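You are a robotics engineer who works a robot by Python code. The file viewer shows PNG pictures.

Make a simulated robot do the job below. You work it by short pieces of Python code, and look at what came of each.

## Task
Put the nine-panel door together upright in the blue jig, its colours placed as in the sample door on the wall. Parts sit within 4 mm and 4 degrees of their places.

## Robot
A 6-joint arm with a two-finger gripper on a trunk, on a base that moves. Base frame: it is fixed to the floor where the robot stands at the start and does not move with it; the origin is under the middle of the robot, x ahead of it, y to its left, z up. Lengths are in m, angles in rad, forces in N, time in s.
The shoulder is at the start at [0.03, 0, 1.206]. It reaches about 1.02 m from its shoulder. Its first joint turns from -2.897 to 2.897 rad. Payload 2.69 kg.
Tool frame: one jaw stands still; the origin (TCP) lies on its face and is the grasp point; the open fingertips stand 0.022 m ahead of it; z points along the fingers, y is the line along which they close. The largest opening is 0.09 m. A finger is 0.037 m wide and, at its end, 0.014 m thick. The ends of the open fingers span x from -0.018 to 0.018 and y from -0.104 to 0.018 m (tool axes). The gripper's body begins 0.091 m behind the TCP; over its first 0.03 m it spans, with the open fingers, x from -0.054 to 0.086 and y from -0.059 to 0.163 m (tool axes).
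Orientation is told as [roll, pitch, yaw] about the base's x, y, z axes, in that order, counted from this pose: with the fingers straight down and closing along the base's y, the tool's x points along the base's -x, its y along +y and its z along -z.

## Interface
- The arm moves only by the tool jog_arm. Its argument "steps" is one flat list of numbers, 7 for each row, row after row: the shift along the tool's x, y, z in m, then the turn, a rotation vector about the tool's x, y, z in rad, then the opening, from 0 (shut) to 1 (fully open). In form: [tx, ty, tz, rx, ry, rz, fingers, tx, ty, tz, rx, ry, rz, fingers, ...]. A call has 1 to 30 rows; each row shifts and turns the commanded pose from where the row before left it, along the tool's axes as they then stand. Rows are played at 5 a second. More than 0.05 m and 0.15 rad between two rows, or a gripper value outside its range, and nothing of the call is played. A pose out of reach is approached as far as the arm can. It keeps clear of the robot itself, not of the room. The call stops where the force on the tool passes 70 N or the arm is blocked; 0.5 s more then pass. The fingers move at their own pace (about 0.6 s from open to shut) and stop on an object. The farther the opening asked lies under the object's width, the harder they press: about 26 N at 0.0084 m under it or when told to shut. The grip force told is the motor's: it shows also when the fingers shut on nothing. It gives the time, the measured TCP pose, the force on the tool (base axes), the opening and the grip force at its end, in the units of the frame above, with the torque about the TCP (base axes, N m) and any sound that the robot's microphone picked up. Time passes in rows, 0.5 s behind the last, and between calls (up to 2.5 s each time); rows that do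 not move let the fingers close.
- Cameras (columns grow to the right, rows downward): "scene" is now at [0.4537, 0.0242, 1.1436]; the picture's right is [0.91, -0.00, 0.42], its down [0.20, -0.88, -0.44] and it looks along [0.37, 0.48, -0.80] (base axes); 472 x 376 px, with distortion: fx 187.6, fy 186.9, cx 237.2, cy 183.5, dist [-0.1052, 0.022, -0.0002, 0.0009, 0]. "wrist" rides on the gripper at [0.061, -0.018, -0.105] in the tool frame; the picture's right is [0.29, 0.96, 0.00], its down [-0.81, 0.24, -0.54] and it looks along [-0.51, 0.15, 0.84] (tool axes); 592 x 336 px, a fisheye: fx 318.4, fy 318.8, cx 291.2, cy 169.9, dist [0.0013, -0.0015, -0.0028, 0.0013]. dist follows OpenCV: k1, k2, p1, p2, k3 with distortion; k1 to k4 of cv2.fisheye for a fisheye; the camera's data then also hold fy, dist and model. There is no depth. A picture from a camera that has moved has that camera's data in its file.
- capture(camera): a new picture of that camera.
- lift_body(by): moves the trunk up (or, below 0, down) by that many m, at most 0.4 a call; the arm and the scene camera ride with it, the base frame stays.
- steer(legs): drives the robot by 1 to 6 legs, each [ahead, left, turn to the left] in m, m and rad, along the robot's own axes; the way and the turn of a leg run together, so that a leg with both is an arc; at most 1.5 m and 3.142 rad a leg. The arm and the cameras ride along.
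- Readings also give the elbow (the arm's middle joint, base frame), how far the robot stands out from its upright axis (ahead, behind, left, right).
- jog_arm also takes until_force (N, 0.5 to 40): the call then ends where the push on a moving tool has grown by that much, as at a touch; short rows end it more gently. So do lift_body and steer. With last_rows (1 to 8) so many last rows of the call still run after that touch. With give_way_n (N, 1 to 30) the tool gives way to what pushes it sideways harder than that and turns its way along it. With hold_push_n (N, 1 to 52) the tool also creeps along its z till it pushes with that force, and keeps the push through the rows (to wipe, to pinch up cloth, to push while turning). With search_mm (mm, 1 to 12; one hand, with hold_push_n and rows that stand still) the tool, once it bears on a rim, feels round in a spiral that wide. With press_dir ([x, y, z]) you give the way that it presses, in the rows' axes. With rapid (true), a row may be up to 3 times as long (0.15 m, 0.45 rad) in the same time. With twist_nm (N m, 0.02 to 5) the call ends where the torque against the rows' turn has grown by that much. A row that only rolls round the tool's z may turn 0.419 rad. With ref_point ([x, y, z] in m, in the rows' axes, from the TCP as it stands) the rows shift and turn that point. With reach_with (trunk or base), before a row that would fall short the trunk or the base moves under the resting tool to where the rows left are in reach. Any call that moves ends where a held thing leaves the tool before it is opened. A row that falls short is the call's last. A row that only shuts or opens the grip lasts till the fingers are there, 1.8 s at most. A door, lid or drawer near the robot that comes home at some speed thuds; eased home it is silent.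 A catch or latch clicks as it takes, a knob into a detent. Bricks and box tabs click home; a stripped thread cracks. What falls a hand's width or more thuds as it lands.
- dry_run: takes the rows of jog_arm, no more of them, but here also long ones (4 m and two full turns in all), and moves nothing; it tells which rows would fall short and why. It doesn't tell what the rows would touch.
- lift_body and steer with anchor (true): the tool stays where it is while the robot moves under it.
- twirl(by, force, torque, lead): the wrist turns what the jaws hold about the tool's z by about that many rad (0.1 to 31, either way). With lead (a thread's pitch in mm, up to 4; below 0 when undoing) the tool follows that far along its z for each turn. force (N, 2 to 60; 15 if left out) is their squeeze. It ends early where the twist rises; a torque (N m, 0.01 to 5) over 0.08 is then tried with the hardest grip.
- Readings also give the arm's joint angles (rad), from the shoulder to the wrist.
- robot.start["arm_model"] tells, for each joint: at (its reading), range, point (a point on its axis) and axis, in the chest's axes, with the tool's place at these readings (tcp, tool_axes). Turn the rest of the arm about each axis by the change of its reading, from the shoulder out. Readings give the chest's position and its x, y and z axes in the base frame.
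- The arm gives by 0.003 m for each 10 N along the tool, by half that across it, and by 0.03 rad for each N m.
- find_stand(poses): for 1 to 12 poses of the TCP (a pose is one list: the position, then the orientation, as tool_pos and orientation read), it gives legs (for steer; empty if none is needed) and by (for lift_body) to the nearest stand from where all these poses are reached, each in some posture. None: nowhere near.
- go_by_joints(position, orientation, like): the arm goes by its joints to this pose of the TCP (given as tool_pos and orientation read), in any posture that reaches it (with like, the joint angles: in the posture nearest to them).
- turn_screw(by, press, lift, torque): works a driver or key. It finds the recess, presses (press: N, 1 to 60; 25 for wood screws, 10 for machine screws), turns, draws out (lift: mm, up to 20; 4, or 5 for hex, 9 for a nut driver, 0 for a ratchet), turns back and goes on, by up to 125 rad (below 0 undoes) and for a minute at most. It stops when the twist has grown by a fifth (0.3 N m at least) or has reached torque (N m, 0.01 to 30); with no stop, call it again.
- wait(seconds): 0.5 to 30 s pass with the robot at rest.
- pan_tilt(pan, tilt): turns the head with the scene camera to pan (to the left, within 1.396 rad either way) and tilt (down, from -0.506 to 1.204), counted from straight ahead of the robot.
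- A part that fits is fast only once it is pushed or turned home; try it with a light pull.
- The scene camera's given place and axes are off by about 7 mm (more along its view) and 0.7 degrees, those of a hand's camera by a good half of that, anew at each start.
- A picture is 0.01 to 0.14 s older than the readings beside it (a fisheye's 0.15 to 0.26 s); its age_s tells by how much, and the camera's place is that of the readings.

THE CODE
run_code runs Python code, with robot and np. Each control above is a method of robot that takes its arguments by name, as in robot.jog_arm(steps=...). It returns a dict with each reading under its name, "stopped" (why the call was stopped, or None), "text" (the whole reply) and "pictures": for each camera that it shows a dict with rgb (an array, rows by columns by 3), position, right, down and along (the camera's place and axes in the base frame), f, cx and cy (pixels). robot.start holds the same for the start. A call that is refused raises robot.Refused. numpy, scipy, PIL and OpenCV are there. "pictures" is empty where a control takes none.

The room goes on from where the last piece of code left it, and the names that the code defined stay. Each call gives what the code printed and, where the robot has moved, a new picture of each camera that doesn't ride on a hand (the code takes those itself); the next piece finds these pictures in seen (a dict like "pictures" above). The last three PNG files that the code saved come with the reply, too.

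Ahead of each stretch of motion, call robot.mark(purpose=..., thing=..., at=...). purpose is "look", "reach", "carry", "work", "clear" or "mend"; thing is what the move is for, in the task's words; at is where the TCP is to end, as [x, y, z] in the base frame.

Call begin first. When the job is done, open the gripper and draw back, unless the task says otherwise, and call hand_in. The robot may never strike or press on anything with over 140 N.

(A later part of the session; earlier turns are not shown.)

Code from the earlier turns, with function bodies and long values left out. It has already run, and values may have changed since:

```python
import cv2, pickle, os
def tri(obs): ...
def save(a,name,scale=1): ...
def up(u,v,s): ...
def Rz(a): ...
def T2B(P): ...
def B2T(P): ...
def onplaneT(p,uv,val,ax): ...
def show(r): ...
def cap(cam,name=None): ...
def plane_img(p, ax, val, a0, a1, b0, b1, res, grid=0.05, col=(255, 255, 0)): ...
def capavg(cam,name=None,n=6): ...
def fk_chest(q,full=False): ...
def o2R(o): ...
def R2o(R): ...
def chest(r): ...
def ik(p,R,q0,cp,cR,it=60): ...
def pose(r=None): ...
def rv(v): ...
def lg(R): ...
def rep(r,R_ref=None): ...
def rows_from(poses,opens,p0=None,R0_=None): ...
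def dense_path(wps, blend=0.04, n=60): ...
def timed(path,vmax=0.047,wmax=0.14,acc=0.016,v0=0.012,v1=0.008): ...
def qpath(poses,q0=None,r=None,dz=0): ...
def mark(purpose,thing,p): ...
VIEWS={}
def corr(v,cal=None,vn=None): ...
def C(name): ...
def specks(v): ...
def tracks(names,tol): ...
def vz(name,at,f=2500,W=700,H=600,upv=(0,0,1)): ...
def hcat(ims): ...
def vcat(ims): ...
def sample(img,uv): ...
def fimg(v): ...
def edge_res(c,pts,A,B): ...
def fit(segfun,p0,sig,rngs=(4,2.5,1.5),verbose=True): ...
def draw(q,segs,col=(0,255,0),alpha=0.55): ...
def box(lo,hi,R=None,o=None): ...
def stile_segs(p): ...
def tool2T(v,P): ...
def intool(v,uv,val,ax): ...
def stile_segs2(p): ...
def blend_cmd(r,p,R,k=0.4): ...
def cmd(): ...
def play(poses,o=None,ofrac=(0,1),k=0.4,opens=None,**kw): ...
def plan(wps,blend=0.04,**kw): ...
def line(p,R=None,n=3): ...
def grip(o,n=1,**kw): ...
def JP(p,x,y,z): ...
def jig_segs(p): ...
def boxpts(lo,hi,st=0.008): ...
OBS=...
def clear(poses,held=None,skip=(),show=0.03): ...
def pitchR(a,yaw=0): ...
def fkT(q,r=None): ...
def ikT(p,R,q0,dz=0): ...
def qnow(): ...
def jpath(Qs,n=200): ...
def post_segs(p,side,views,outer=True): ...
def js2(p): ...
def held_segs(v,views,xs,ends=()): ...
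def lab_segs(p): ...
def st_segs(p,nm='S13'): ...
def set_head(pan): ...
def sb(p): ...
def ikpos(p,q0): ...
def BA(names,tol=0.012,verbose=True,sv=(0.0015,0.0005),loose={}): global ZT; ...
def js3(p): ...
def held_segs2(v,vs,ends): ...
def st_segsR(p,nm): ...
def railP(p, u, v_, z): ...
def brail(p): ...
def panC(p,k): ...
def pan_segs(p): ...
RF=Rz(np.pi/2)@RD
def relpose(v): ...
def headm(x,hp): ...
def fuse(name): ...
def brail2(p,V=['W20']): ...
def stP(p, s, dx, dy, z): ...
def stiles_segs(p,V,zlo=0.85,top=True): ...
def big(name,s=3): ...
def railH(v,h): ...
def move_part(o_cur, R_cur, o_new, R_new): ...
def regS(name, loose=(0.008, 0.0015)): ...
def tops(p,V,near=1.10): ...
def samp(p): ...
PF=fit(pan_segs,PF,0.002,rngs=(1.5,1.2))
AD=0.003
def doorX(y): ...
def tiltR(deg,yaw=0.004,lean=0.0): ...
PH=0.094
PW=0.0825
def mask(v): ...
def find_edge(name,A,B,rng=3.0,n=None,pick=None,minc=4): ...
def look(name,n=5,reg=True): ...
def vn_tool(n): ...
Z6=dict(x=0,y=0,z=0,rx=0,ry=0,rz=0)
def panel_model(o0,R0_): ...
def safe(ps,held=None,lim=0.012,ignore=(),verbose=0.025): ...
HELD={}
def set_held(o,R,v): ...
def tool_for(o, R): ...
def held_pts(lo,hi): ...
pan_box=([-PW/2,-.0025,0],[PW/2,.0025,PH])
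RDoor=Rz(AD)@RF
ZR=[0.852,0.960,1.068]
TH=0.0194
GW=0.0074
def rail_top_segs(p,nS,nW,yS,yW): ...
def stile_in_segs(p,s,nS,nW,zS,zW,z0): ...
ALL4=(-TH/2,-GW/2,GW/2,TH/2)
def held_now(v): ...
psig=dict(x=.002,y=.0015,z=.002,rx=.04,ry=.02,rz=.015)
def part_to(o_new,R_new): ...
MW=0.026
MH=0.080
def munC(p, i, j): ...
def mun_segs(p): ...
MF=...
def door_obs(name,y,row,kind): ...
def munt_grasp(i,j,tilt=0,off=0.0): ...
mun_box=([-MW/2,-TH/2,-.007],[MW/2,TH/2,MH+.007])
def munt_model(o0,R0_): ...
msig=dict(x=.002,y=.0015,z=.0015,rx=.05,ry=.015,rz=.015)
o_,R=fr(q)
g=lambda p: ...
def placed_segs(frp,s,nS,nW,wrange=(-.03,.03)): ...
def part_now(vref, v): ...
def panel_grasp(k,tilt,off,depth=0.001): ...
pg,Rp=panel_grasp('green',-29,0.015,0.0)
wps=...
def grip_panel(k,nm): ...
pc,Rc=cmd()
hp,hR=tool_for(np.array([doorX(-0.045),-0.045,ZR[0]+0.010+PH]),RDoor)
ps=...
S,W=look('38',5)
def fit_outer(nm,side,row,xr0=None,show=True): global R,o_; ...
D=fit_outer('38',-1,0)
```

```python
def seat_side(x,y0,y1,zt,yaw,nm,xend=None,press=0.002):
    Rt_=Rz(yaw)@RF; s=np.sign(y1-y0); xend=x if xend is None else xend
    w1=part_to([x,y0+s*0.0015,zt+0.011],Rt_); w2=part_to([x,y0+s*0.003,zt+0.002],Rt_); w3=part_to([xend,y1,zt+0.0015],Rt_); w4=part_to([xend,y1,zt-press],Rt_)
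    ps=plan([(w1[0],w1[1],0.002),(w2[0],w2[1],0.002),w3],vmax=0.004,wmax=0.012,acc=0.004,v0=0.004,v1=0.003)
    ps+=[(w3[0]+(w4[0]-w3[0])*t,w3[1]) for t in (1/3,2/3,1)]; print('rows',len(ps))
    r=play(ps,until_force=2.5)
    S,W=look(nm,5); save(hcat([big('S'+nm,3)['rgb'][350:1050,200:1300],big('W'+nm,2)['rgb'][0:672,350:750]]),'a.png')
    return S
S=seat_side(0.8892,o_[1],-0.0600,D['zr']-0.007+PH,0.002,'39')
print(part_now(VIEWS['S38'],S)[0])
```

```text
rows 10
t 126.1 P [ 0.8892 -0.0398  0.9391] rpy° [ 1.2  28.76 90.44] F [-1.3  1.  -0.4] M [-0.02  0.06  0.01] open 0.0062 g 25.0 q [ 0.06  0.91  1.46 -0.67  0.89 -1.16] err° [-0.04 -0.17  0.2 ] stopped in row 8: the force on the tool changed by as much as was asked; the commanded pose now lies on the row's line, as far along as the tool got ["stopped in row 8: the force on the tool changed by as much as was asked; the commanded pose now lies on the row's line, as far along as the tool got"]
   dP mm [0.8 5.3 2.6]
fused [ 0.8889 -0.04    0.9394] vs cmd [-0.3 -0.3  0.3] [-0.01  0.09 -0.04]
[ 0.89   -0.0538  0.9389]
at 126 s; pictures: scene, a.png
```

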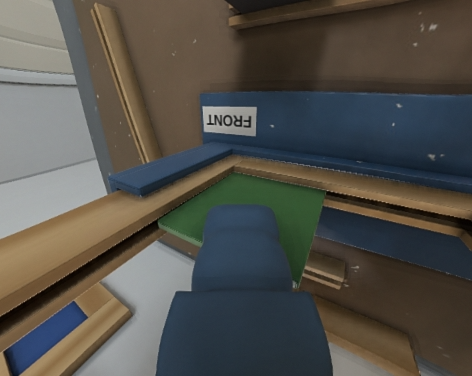

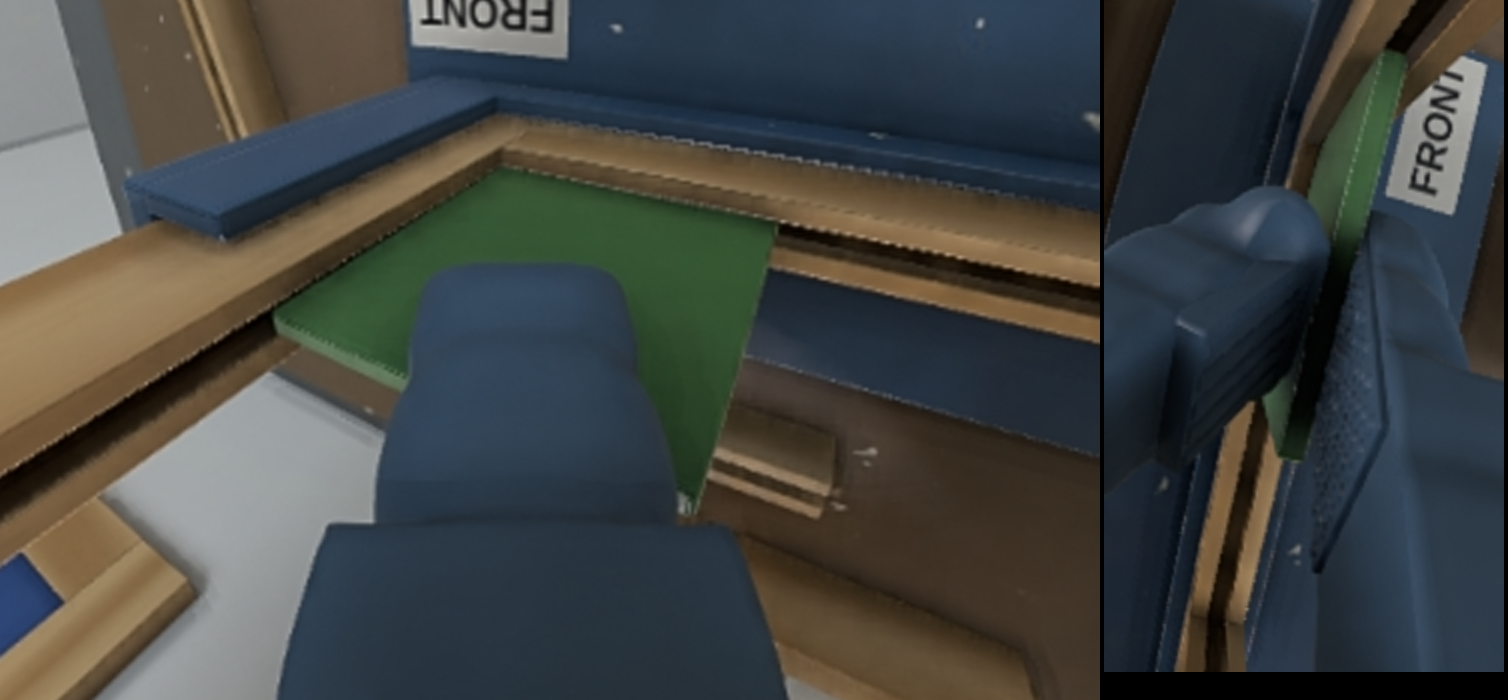

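```python
HELD['o']=(o_-VIEWS['S38']['tp'])@VIEWS['S38']['tR']; HELD['R']=VIEWS['S38']['tR'].T@R
D2=fit_outer('39',-1,0,show=False)
print('right edge top',o_+R@[PW/2,0,0],'bottom',o_+R@[PW/2,0,PH])
gs=stile_in_segs(D2,-1,'S39','W39',[],[(.86,.99,ALL4)],.947)
save(hcat([big('W39',8)['rgb'][0:900,2000:2900],draw(big('W39',8),gs+box([-PW/2,-.0025,0],[PW/2,.0025,PH],R,o_))['rgb'][0:900,2000:2900]]),'a.png')
```

```text
reg S39 10 [ 0.4  0.5 -2.1] [ 0.5 -1.7  0.1]
x=0.0008(0.2)  y=-0.0002(0.1)  z=-0.0025(0.5)  rx=-0.0039(2.2)  ry=-0.0088(3.8)  rz=0.0043(2.1)
0W39:0.1/4 | 3S39:0.4/8 | 4S39:-1.2/7 | 5W39:-0.1/2 | 7W39:0.7/5 | 8S39:0.0/8 | 9W39:0.1/1
panel top [ 0.8902 -0.0546  0.9415] bottom [ 0.8901 -0.0538  0.8475] rot° [0.492  0.0126 0.1   ]
xr=0.8893(0.1)  ar=0.0040(1.2)  zr=0.8515(0.2)  xs=0.8896(0.1)  ys=-0.0948(0.1)  lx=0.0010(1.6)  ly=-0.0013(2.1)
0S39:0.3/11 | 1W39:-0.2/5 | 2S39:-0.0/11 | 3W39:0.6/5 | 4S39:-0.2/10 | 5W39:-0.2/5 | 6W39:-0.3/1 | 7S39:-0.0/10 | 8W39:0.0/1 | 9W39:0.4/1 | 10S39:0.0/10 | 11S39:-0.0/10 | 12S39:-0.0/8 | 13S39:-0.3/8 | 14S39:0.5/7 | 15S39:0.1/9 | 16W39:-0.1/5 | 17W39:-0.0/5
right edge top [ 0.8902 -0.0959  0.9411] bottom [ 0.8902 -0.0951  0.8471]
at 126 s; pictures: a.png
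```

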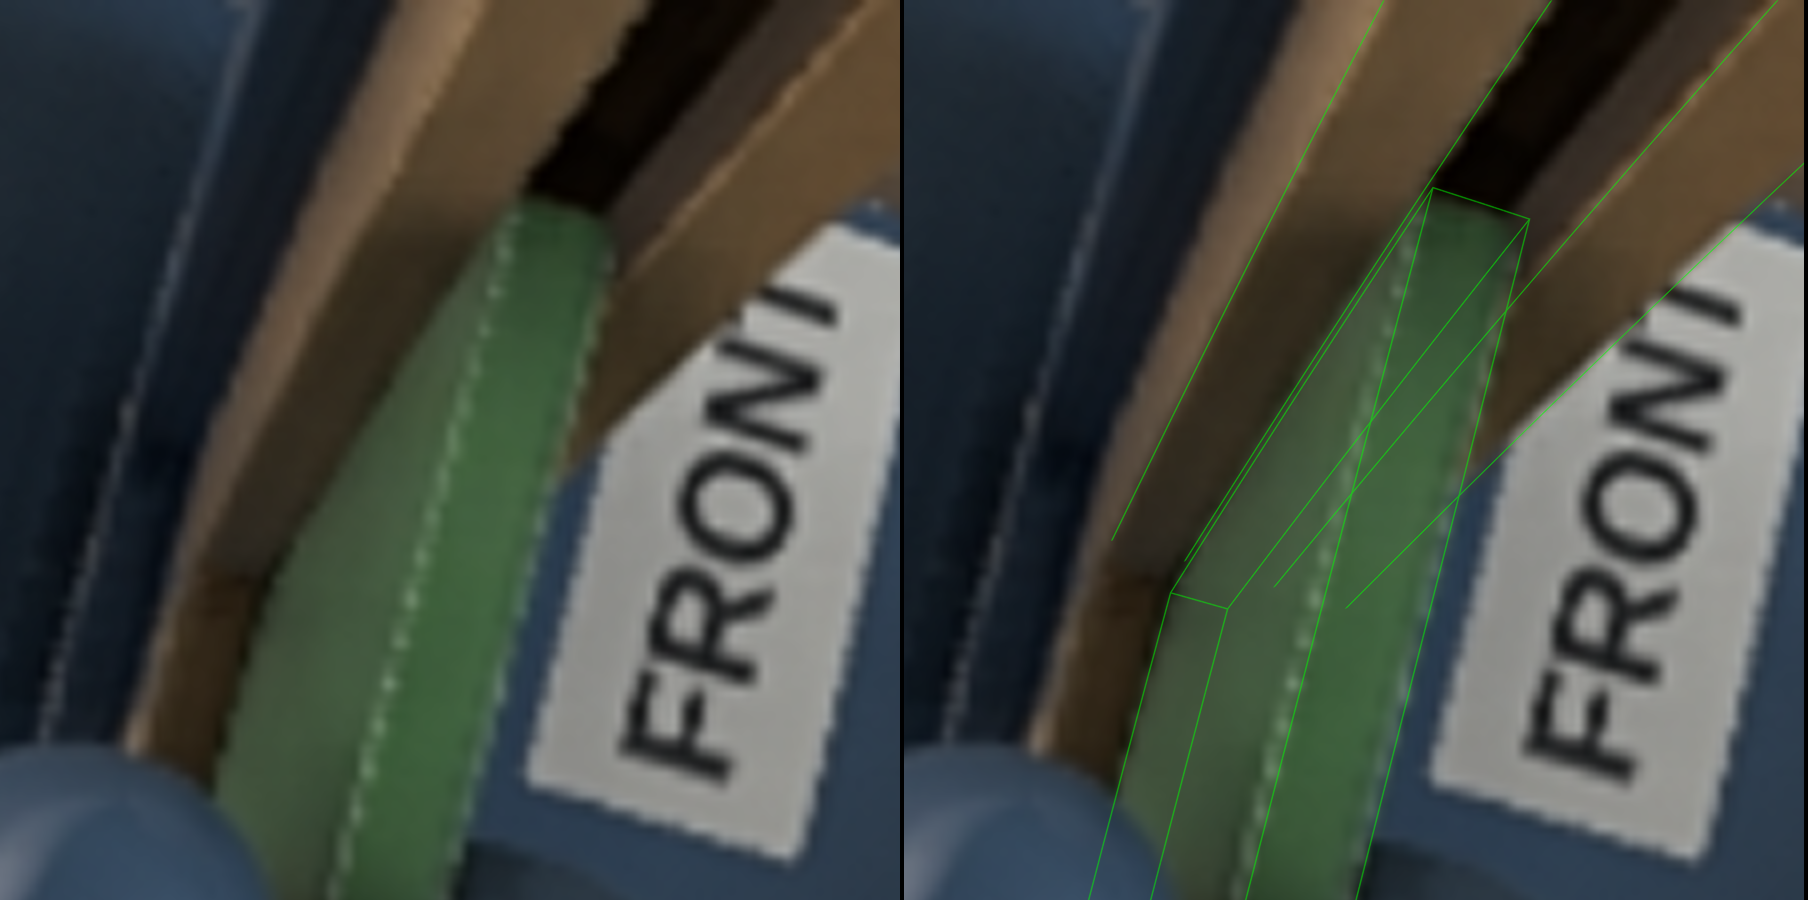

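```python
pc,Rc=cmd()
ps=[(pc+d,Rc) for d in ([-0.0011,0.0004,0],[-0.0012,-0.002,0],[-0.0012,-0.0043,0],[-0.0011,-0.0062,0],[-0.001,-0.0062,-0.0012],[-0.001,-0.0062,-0.0026])]
r=play(ps,until_force=2.5)
S,W=look('40',5); save(hcat([big('S40',3)['rgb'][350:1050,200:1300],big('W40',2)['rgb'][0:672,350:750]]),'a.png')
print(part_now(VIEWS['S39'],S)[0])
```

```text
t 127.8 P [ 0.8889 -0.0454  0.9394] rpy° [ 1.2  28.76 90.27] F [ 0.4  0.8 -0.3] M [-0.02 -0.01  0.  ] open 0.0062 g 24.7 q [ 0.06  0.91  1.46 -0.68  0.88 -1.17] err° [-0.    0.   -0.17] stopped in row 6: the force on the tool changed by as much as was asked; the commanded pose now lies on the row's line, as far along as the tool got ["stopped in row 6: the force on the tool changed by as much as was asked; the commanded pose now lies on the row's line, as far along as the tool got"]
   dP mm [0.7 0.6 2.9]
fused [ 0.8881 -0.0458  0.9394] vs cmd [-0.8 -0.4  0. ] [-0.04 -0.03  0.05]
[ 0.8894 -0.0604  0.9415]
at 128 s; pictures: scene, a.png
```

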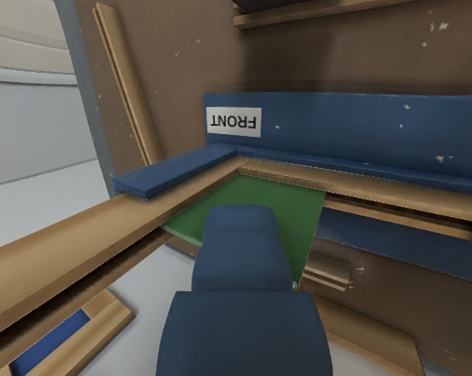

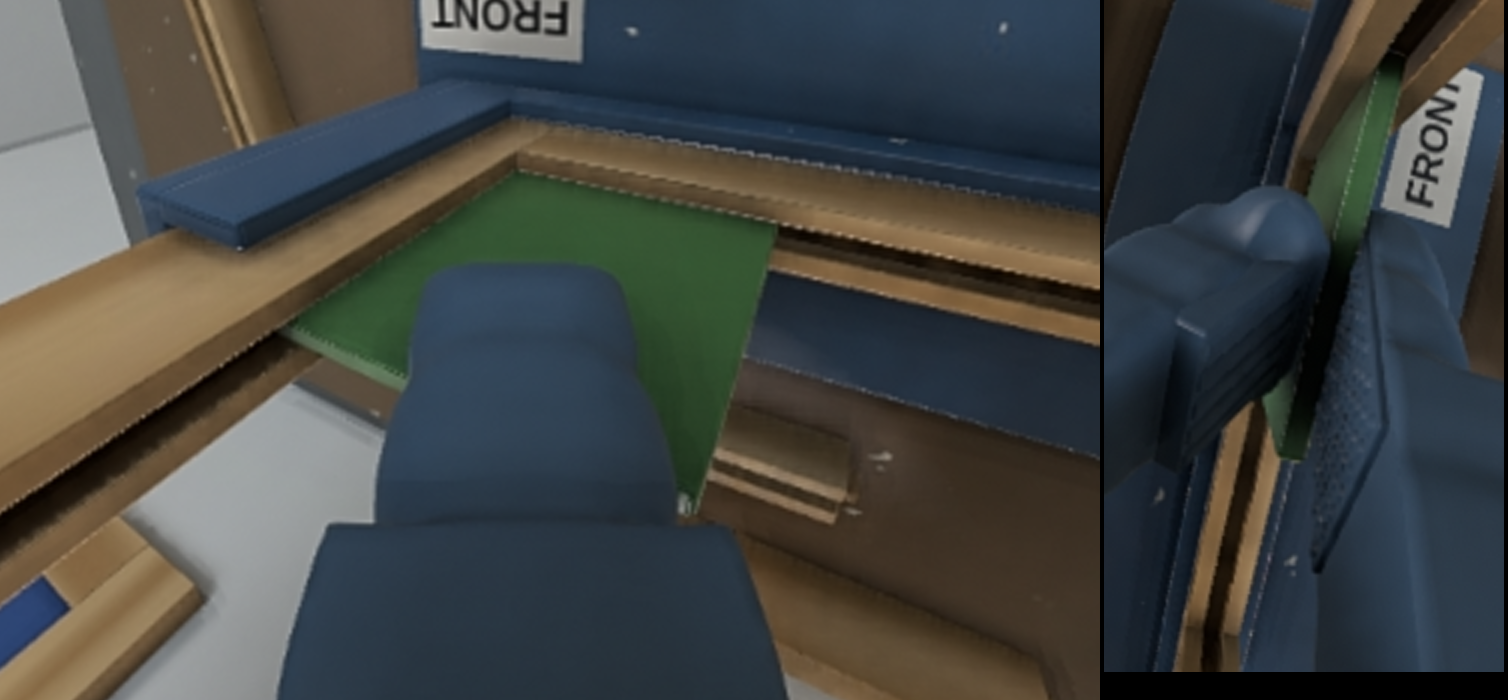

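```python
door_obs('Dgreen',-0.060,0,'p')
def leave(side_shift=0.0,h=0.05):
    pc,Rc=cmd(); upv=-Rc[:,2]; upv=(upv+[0,0,1]); upv/=np.linalg.norm(upv)
    return [(pc+[-0.003,0,0]+0.008*upv,Rc,0.004),(pc+[-0.005,side_shift,0]+h*upv,Rc,0.02)]
def to_grasp(pg,Rg_): return [(pg+[-0.004,0,0.065],Rg_,0.03),(pg+[-0.0035,0,0.012],Rg_,0.006),(pg,Rg_)]
pg,Rm=munt_grasp(1,1,-14,0.001)
wps=leave(-0.01,0.04)+[(np.array([0.77,0.0,0.985]),tiltR(-22),0.05)]+to_grasp(pg,Rm)
ps=plan(wps,v0=0.008,v1=0.005,acc=0.012)
safe(ps,ignore=['fing/Dgreen','fing/m11'])
mark('clear','green panel',wps[1][0])
grip(0.2)
mark('reach','muntin',pg)
r=play(ps,o=0.36,ofrac=(0.3,0.7))
S,W=look('41',3); save(hcat([cv2.resize(S['rgb'],None,fx=1.5,fy=1.5),cv2.resize(W['rgb'],None,fx=1.5,fy=1.5)]),'a.png')
```

```text
rows 16 ik 0.0000 clear: fing/Dgreen 0@0, fing/m11 0@15, body/stileR 18@0, fing/stileR 23@0, wrist/stileL 24@0
t 128.9 P [ 0.8863 -0.0458  0.9397] rpy° [ 1.2  28.76 90.39] F [-0.4  0.4  0.2] M [ 0.04 -0.03  0.03] open 0.018 g 0.0 q [ 0.07  0.9   1.46 -0.68  0.88 -1.17] err° [-0.   -0.    0.11]  ['mean force: [0.04, 0.18, -0.34]']
   dP mm [-2.7 -0.4  0.3]
t 133.5 P [0.6588 0.3851 0.8794] rpy° [-0.74 14.21 90.16] F [-0.1 -0.4 -0.4] M [-0.01 -0.02  0.03] open 0.0321 g 0.0 q [-0.69  0.79  1.89 -0.34  0.64 -0.6 ] err° [-0.21 -0.24 -0.02]  
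   dP mm [-2.1 -2.   0.1]
fused [0.6589 0.3853 0.8796] vs cmd [-1.1 -1.   0.3] [-0.08 -0.04 -0.  ]
at 134 s; pictures: scene, a.png
```

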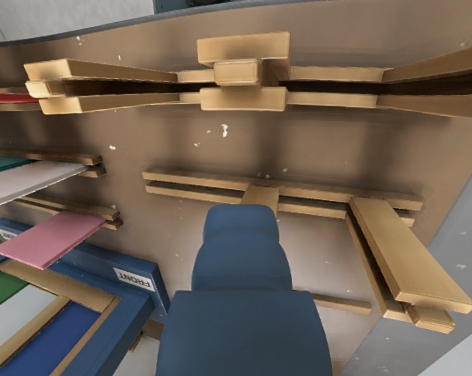

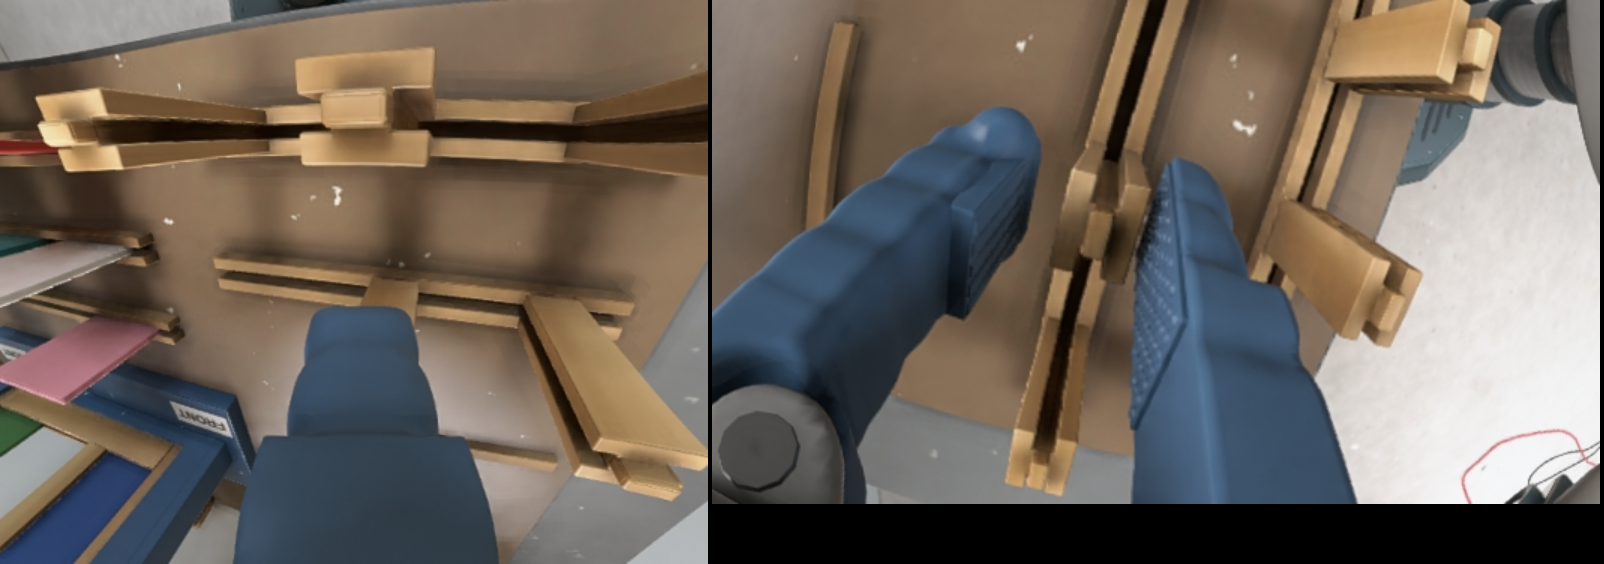

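```python
def grip_munt(i,j,nm,v,pg):
    pc,Rc=cmd(); dx=np.clip(pg[0]+0.0003-v['tp'][0],-0.002,0.003); p1=pc+[dx,0,0]
    r=play([(p1,Rc)]*2,opens=[0.24,0.0],k=0)
    S,W=look(nm,2)
    set_held(munC(MF,i,j),Rz(MF['a'])@RF,S); HELD['o'][1]=-TH/2+0.0010; HELD['R']=HELD['R']@rv([0.016,0,0]); print(HELD['o'])
    assert 0.017<r['opening']<0.022
    del OBS['m%d%d'%(i,j)]
grip_munt(1,1,'42',S,pg)
pc,Rc=cmd()
hp,hR=tool_for(np.array([doorX(0.002),0.002,ZR[0]+0.017+MH]),RDoor)
ps=plan([(pc+[0,0,0.125],Rc,0.03),(np.array([0.76,hp[1]+0.02,1.015]),hR,0.06),(hp+[-0.025,0,0.02],hR,0.02),(hp,hR)],v0=0.008)
safe(ps,held_pts(*mun_box),lim=0.0055,ignore=['held/table'])
mark('carry','muntin',tool_for(np.array([doorX(-0.012),-0.012,ZR[0]+MH]),RDoor)[0])
r=play(ps)
S,W=look('43',5)
def fit_munt(nm,side,row,ypan,show=True):
    global o_,R
    nS,nW='S'+nm,'W'+nm; z=ZR[row]
    regS(nS,(0.001,0.0005))
    fr,f=munt_model(*held_now(VIEWS[nS]))
    q=fit(lambda p:f(p,nS,nW),Z6,msig,rngs=(4,2.5,1.5),verbose=2)
    o_,R=fr(q); print('muntin top',o_,'tenon',o_+R@[0,0,MH+.007],'rot°',np.degrees(lg(R@RF.T)))
    if side>0: g=lambda p:rail_top_segs(dict(p,yc=0.075),nS,nW,[(-.08,-.02),(-.02,.045)],[(0.0,0.045,'all')])
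    else: g=lambda p:rail_top_segs(dict(p,yc=0.0),nS,nW,[(.025,.065)],[(0.045,0.07,'all')])
    D=fit(g,dict(xr=doorX(0.075 if side>0 else 0),ar=AD,zr=z),dict(xr=.002,ar=.002,zr=.001),rngs=(2,1.5),verbose=2)
    frp,fp=panel_model(np.array([doorX(ypan),ypan,z-.007+PH]),RDoor)
    gp=placed_segs(frp,side,nS,nW,(-.03,.03) if side>0 else (-.038,-.005))
    qp=fit(gp,Z6,dict(x=.002,y=.002,z=.0007,rx=.015,ry=.003,rz=.02),rngs=(4,2.5,1.5),verbose=2)
    o1,R1=frp(qp); top=o1+R1@[side*PW/2,0,0]; print('panel free corner top',top,'bottom',o1+R1@[side*PW/2,0,PH],'stile corner',o1+R1@[-side*PW/2,0,0])
    if show: save(hcat([draw(big(nS,3),f(q,nS,nW)+g(D)+gp(qp))['rgb'][350:1050,200:1300],draw(big(nW,3),f(q,nS,nW)+g(D)+gp(qp))['rgb'][0:1008,600:1100]]),'a.png')
    return D,top
D,top=fit_munt('43',-1,0,-0.060)
```

```text
t 134.2 P [0.6602 0.3853 0.8801] rpy° [-0.63 14.21 90.16] F [-0.1 -0.3 -0.1] M [ 0.02  0.01 -0.01] open 0.0189 g 25.9 q [-0.69  0.79  1.88 -0.33  0.65 -0.6 ] err° [-0.13 -0.03 -0.04]  
   dP mm [-2.2 -1.   0.8]
fused [0.6605 0.385  0.8798] vs cmd [-1.8 -1.3  0.5] [-0.1   0.05 -0.02]
[-0.0007 -0.0087 -0.0016]
rows 16 ik 0.0000 clear: fing/Dgreen 6@15, held/Dgreen 8@15, held/table 10@0, held/rail0 10@15
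t 138.5 P [0.8805 0.0017 0.947 ] rpy° [ 0.52 14.04 90.56] F [-0.2 -0.5 -0.4] M [ 0.01  0.02 -0.01] open 0.0189 g 26.0 q [ 0.08  0.84  1.5  -0.34  0.82 -1.42] err° [0.15 0.12 0.17]  
   dP mm [ 0.5  0.8 -0.7]
fused [0.8804 0.0015 0.9471] vs cmd [ 0.2  0.3 -0.3] [0.11 0.15 0.07]
reg S43 13 [ 0.6  0.  -1.4] [ 0.4 -1.9  0.3]
x=0.0001(0.5)  y=0.0003(0.1)  z=0.0003(0.6)  rx=0.0071(5.0)  ry=0.0079(8.6)  rz=-0.0020(7.8)
0S43:0.0/2 | 1S43:-0.1/1 | 2S43:-0.0/1 | 3W43:0.1/1 | 5W43:-0.2/2 | 6W43:0.1/2 | 9W43:0.1/1 | 10W43:-0.1/1
muntin top [0.8887 0.0025 0.9481] tenon [0.8891 0.0021 0.8611] rot° [-0.2801 -0.216   0.4251]
xr=0.8891(0.1)  ar=0.0028(1.9)  zr=0.8510(0.2)
0S43:0.1/4 | 1W43:-0.2/3 | 2S43:-0.0/4 | 3W43:0.8/2 | 4S43:-0.2/4 | 5W43:-0.2/2 | 6S43:0.1/4 | 7W43:1.0/1
x=0.0002(0.5)  y=-0.0002(0.1)  z=0.0019(0.2)  rx=-0.0039(14.1)  ry=0.0003(2.9)  rz=0.0088(4.9)
0S43:-0.0/2 | 1S43:0.1/6 | 3W43:0.0/8 | 4W43:0.0/5
panel free corner top [ 0.8894 -0.019   0.9371] bottom [ 0.889  -0.019   0.8431] stile corner [ 0.8889 -0.1015  0.9371]
at 139 s; pictures: scene, a.png
```

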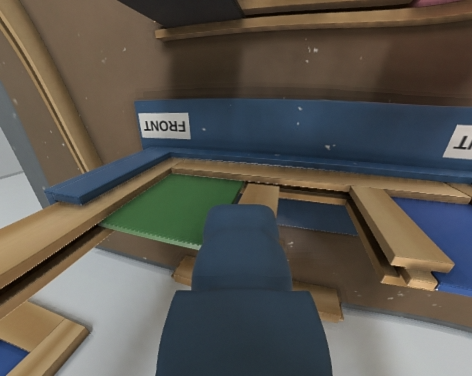

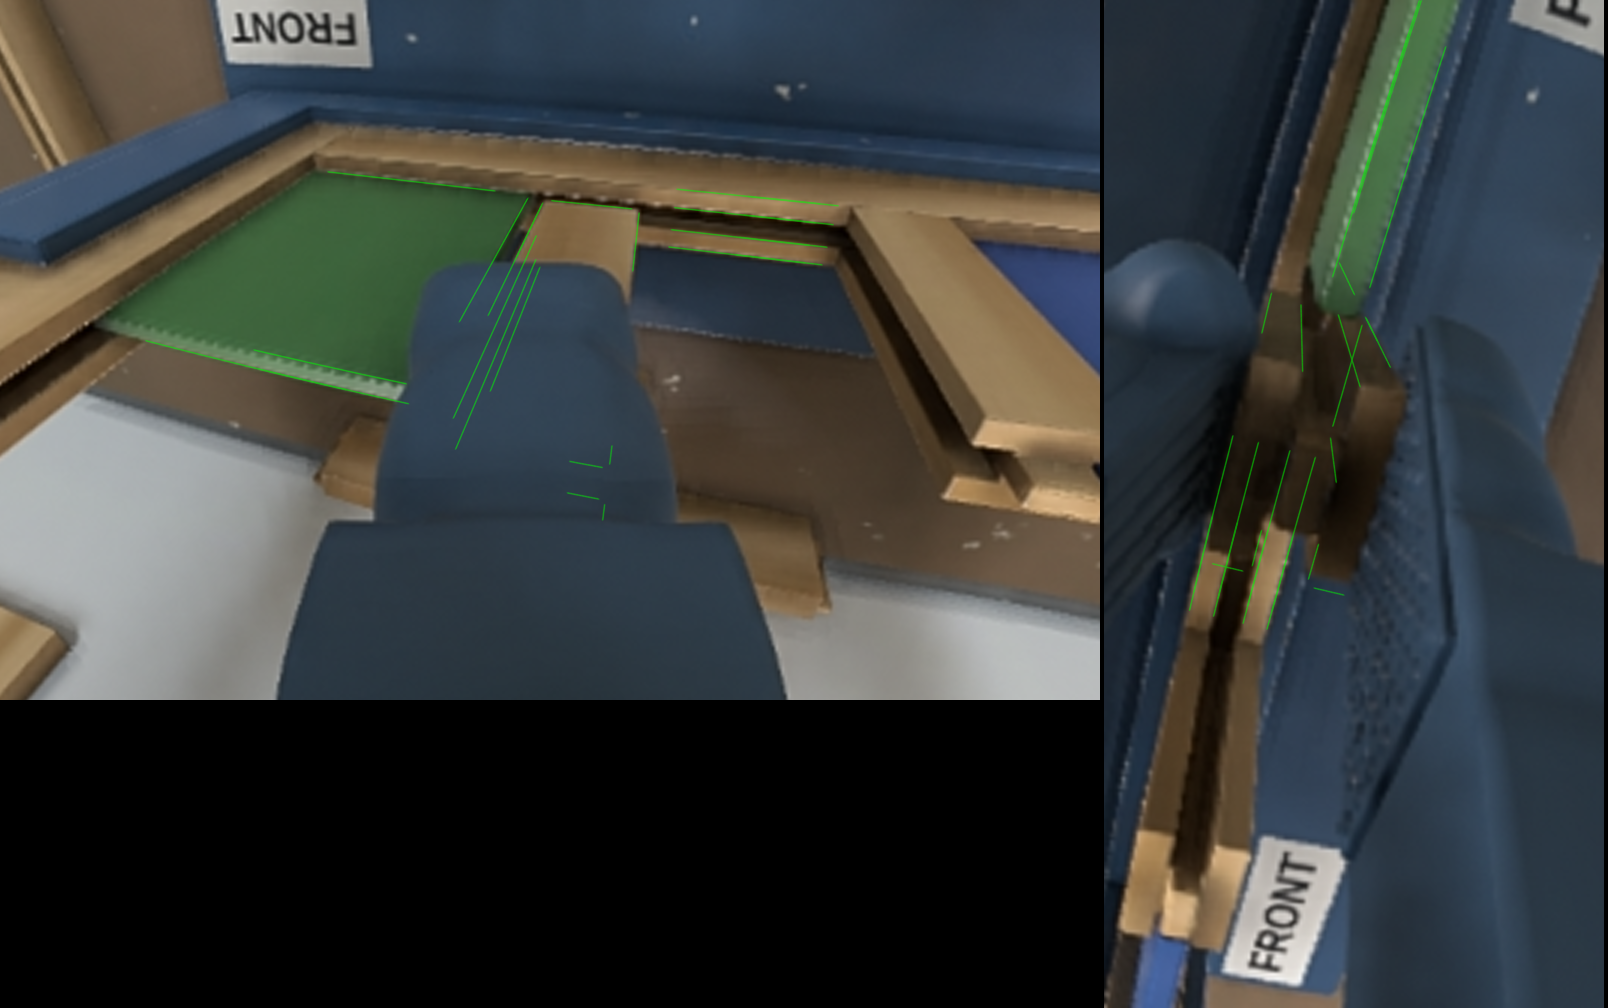

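```python
def munt_model(o0,R0_):
    def fr(p): return o0+R0_@np.array([p['x'],p['y'],p['z']]), R0_@rv([p['rx'],p['ry'],p['rz']])
    def f(p,nS,nW):
        o_,R=fr(p); P=lambda x,y,z:o_+R@np.array([x,y,z]); w=MW/2; t=TH/2; g=GW/2; o=[]
        o.append((P(-w+.002,t,MH),P(w-.002,t,MH),[nS]))
        for s in(-1,1): o.append((P(s*w,t,.055),P(s*w,t,MH-.002),[nS]))
        o.append((P(w,t,.02),P(w,t,MH-.004),[nW])); o.append((P(w,-t,.03),P(w,-t,MH-.004),[nW]))
        o.append((P(w,g,.004),P(w,g,MH-.01),[nW])); o.append((P(w,-g,.004),P(w,-g,MH-.01),[nW]))
        o.append((P(-w,g+.001,0),P(-w,t-.0025,0),[nW])); o.append((P(-w,-g-.001,0),P(-w,-t+.002,0),[nW]))
        o.append((P(-w+.001,g,0),P(-w+.005,g,0),[nW])); o.append((P(-w+.001,-g,0),P(-w+.005,-g,0),[nW]))
        o.append((P(w,g+.001,0),P(w,t-.001,0),[nW])); o.append((P(w,-g-.001,0),P(w,-t+.001,0),[nW]))
        o.append((P(w,g+.001,MH),P(w,t-.001,MH),[nW])); o.append((P(w,-g-.001,MH),P(w,-t+.001,MH),[nW]))
        return o
    return fr,f
fr,f=munt_model(*held_now(VIEWS['S43']))
for init in (dict(Z6,z=0.002),dict(Z6,x=0.0015,ry=-0.018)):
    q=fit(lambda p:f(p,'S43','W43'),init,msig,rngs=(4,2.5,1.5),verbose=2)
    o1,R1=fr(q); print('muntin top',o1,'tenon',o1+R1@[0,0,MH+.007],'rot°',np.degrees(lg(R1@RF.T)))
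def enh(im): return np.clip(255*(im/255.)**0.6,0,255).astype(np.uint8)
b=big('W43',7); b['rgb']=enh(b['rgb'])
save(hcat([b['rgb'][600:1500,1600:2200],draw(b,f(q,'S43','W43'))['rgb'][600:1500,1600:2200]]),'a.png')
```

```text
x=0.0011(0.1)  y=0.0005(0.1)  z=0.0023(0.4)  rx=0.0199(3.4)  ry=-0.0029(2.7)  rz=0.0043(6.0)
0S43:-0.1/2 | 1S43:0.0/1 | 2S43:-0.0/1 | 3W43:0.0/1 | 5W43:-0.4/2 | 6W43:0.4/2 | 7W43:-0.4/1 | 8W43:-0.0/1 | 9W43:0.2/1 | 10W43:-0.1/1 | 12W43:-0.1/1 | 13W43:1.5/1 | 14W43:0.1/1
muntin top [0.8886 0.0016 0.9461] tenon [0.89   0.0021 0.8591] rot° [ 0.3434 -0.9482  0.0601]
x=0.0012(0.2)  y=0.0004(0.1)  z=0.0021(0.4)  rx=0.0184(3.5)  ry=-0.0047(2.8)  rz=0.0035(6.0)
0S43:-0.1/2 | 1S43:-0.0/1 | 2S43:-0.0/1 | 3W43:-0.0/1 | 5W43:-0.4/2 | 6W43:0.4/2 | 7W43:-0.4/1 | 8W43:0.1/1 | 9W43:0.1/1 | 10W43:-0.1/1 | 12W43:-0.3/1 | 13W43:1.4/1 | 14W43:0.2/1
muntin top [0.8886 0.0015 0.9463] tenon [0.8899 0.0021 0.8593] rot° [ 0.4417 -0.8601  0.1079]
at 139 s; pictures: a.png
```

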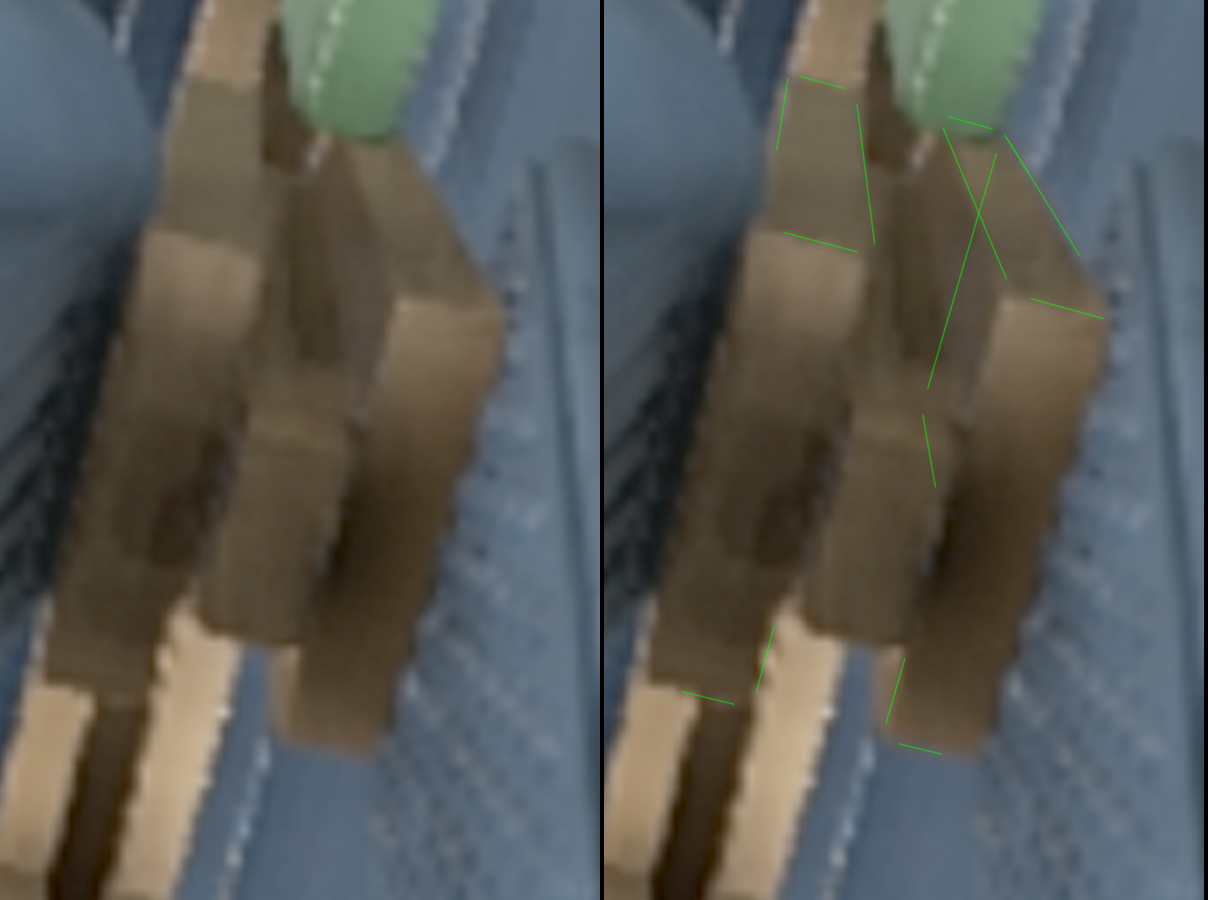

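```python
q['rx']-=0.003; o_,R=fr(q)
S=seat_side(0.8889,o_[1],-0.0122,D['zr']+MH,0.003,'44',xend=0.8890,press=0.0025)
print(part_now(VIEWS['S43'],S)[0])
```

```text
rows 10
t 141.1 P [ 0.8807 -0.0118  0.9307] rpy° [ 1.09 14.55 90.62] F [ 0.2 -0.5  2.2] M [-0.03 -0.03 -0.02] open 0.0189 g 25.6 q [ 0.1   0.87  1.48 -0.36  0.8  -1.43] err° [ 0.01 -0.07 -0.05] stopped in row 10: the force on the tool changed by as much as was asked; the commanded pose now lies on the row's line, as far along as the tool got ["stopped in row 10: the force on the tool changed by as much as was asked; the commanded pose now lies on the row's line, as far along as the tool got"]
   dP mm [0.1 0.6 1. ]
fused [ 0.8807 -0.0122  0.9311] vs cmd [-0.  -0.3  0.4] [ 0.05  0.06 -0.03]
[ 0.8889 -0.0122  0.9301]
at 141 s; pictures: scene, a.png
```

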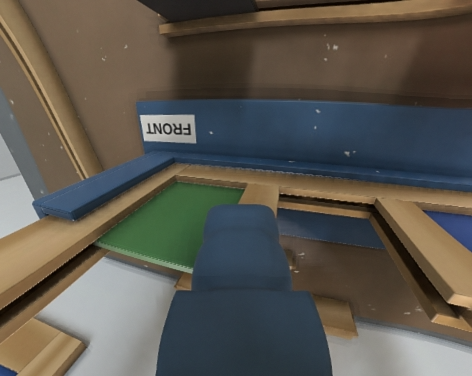

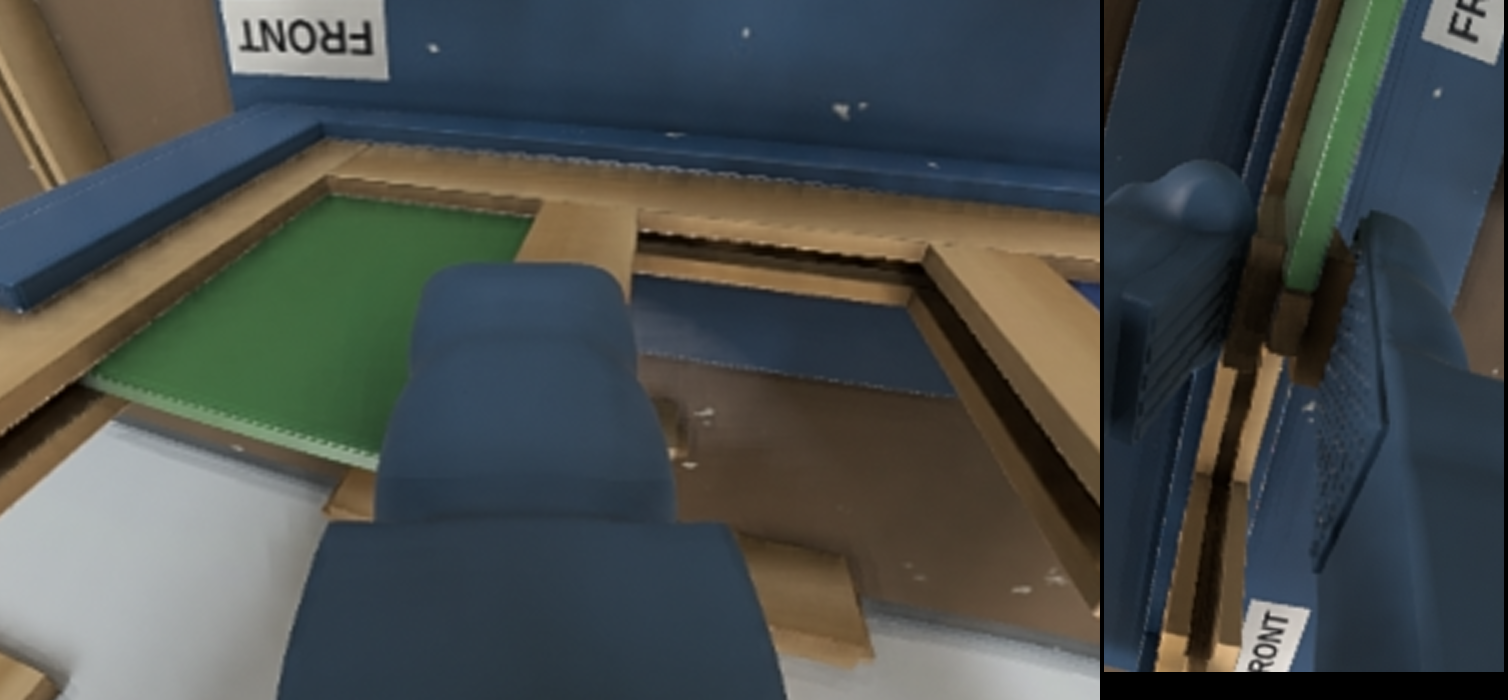

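```python
door_obs('Dm0R',-0.0122,0,'m')
pg,Rp=panel_grasp('white',0,0.0,0.002); pg=pg+[0.0005,0.001,0]
wps=leave(0.0,0.045)+[(np.array([0.78,0.04,0.985]),tiltR(-6),0.05)]+to_grasp(pg,Rp)
ps=plan(wps,v0=0.008,v1=0.005,acc=0.012)
safe(ps,ignore=['fing/Dgreen','fing/Dm0R','fing/white'])
mark('clear','muntin',wps[1][0])
grip(0.34)
mark('reach','white panel',pg)
r=play(ps,o=0.18,ofrac=(0.35,0.7))
S,W=look('45',3); save(hcat([cv2.resize(S['rgb'],None,fx=1.5,fy=1.5),cv2.resize(W['rgb'],None,fx=1.5,fy=1.5)]),'a.png')
```

```text
rows 11 ik 0.0000 clear: fing/Dm0R 0@0, fing/white 0@10, fing/Dgreen 6@0, body/stileR 23@0
t 141.9 P [ 0.8807 -0.0122  0.9302] rpy° [ 1.2  14.55 90.73] F [ 0.4 -0.3  0.5] M [-0.01  0.    0.  ] open 0.0311 g 0.1 q [ 0.1   0.87  1.48 -0.35  0.8  -1.43] err° [-0.    0.11  0.09]  ['mean force: [0.13, -0.21, 0.4]']
   dP mm [ 0.1 -0.4 -0.5]
t 145.1 P [0.66   0.1459 0.8811] rpy° [ 0.17  0.   90.39] F [-0.2  0.1  0. ] M [-0.02  0.04 -0.02] open 0.0156 g 0.0 q [-0.09  0.64  2.26  0.    0.25 -1.49] err° [-0.    0.17  0.04]  
   dP mm [-0.5 -0.7  0.6]
fused [0.66   0.1455 0.8813] vs cmd [-0.3 -0.8  0.5] [ 0.    0.16 -0.02]
at 145 s; pictures: scene, a.png
```

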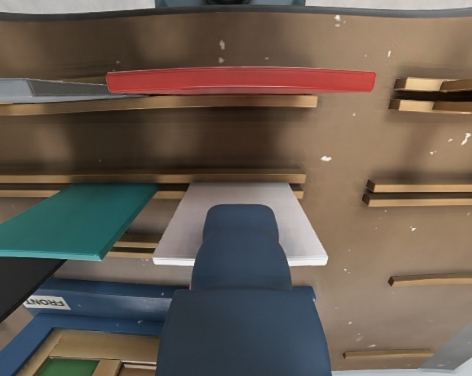

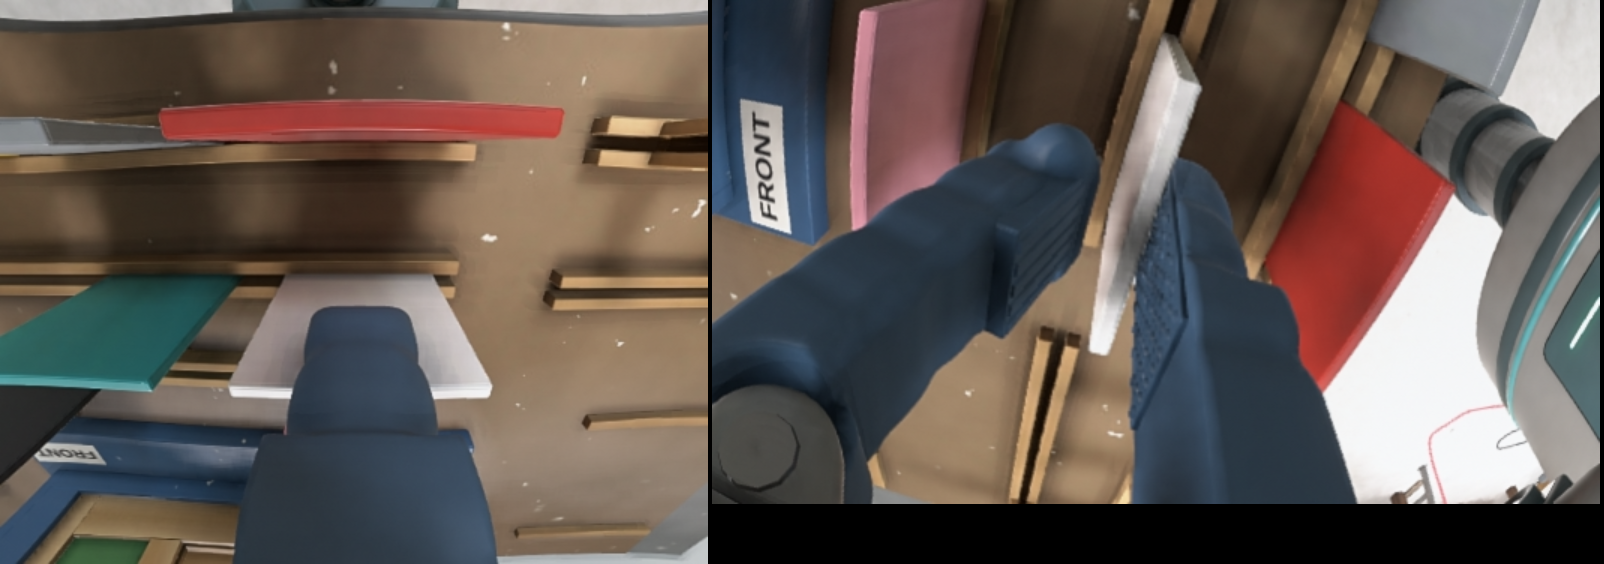

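```python
grip_panel('white','46')
def carry_mid(row,yc,name,lift=0.125):
    pc,Rc=cmd()
    hp,hR=tool_for(np.array([doorX(yc),yc,ZR[row]+0.087+0.009+PH]),RDoor)
    zmid=max(pc[2]+lift+0.02,hp[2]+0.025)
    ps=plan([(pc+[0,0,lift],Rc,0.03),(np.array([0.80,hp[1]+0.2*(pc[1]-hp[1]),zmid]),hR,0.06),(hp+[-0.012,0,0.016],hR,0.015),(hp,hR)],v0=0.008)
    safe(ps,held_pts(*pan_box),lim=0.007,ignore=['held/table'])
    mark('carry',name+' panel',tool_for(np.array([doorX(yc),yc,ZR[row]-0.007+PH]),RDoor)[0])
    return play(ps)
r=carry_mid(0,0.0372,'white')
S,W=look('47',5); save(S,'a.png',3); save(W,'b.png',2)
```

```text
t 146.1 P [0.6587 0.1465 0.8816] rpy° [ 0.34  0.06 90.27] F [-0.9  0.6 -0.3] M [-0.02  0.03  0.01] open 0.006 g 24.9 q [-0.09  0.64  2.25  0.    0.26 -1.49] err° [-0.06  0.27 -0.09]  ['mean force: [-0.03, -0.04, -0.06]']
   dP mm [-1.7  0.2  0.9]
fused [0.6591 0.146  0.8816] vs cmd [-1.3 -0.3  0.8] [-0.02  0.33 -0.05]
[ 0.0004 -0.0019 -0.001 ]
rows 11 ik 0.0000 clear: held/table 3@0, held/Dm0L 9@10, held/Dm0R 9@10, held/Dblue 17@10, held/Dgreen 17@10
t 148.9 P [0.8853 0.0363 1.0427] rpy° [ 1.15 -0.17 90.33] F [-0.1  0.5 -0.8] M [ 0.    0.   -0.01] open 0.006 g 24.8 q [ 0.12  0.72  1.41  0.    1.03 -1.69] err° [ 0.19 -0.06  0.19]  
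   dP mm [-1.4 -1.3  1.6]
fused [0.8862 0.0361 1.0432] vs cmd [ 0.  -1.   1.5] [ 0.13 -0.    0.14]
at 149 s; pictures: scene, a.png, b.png
```

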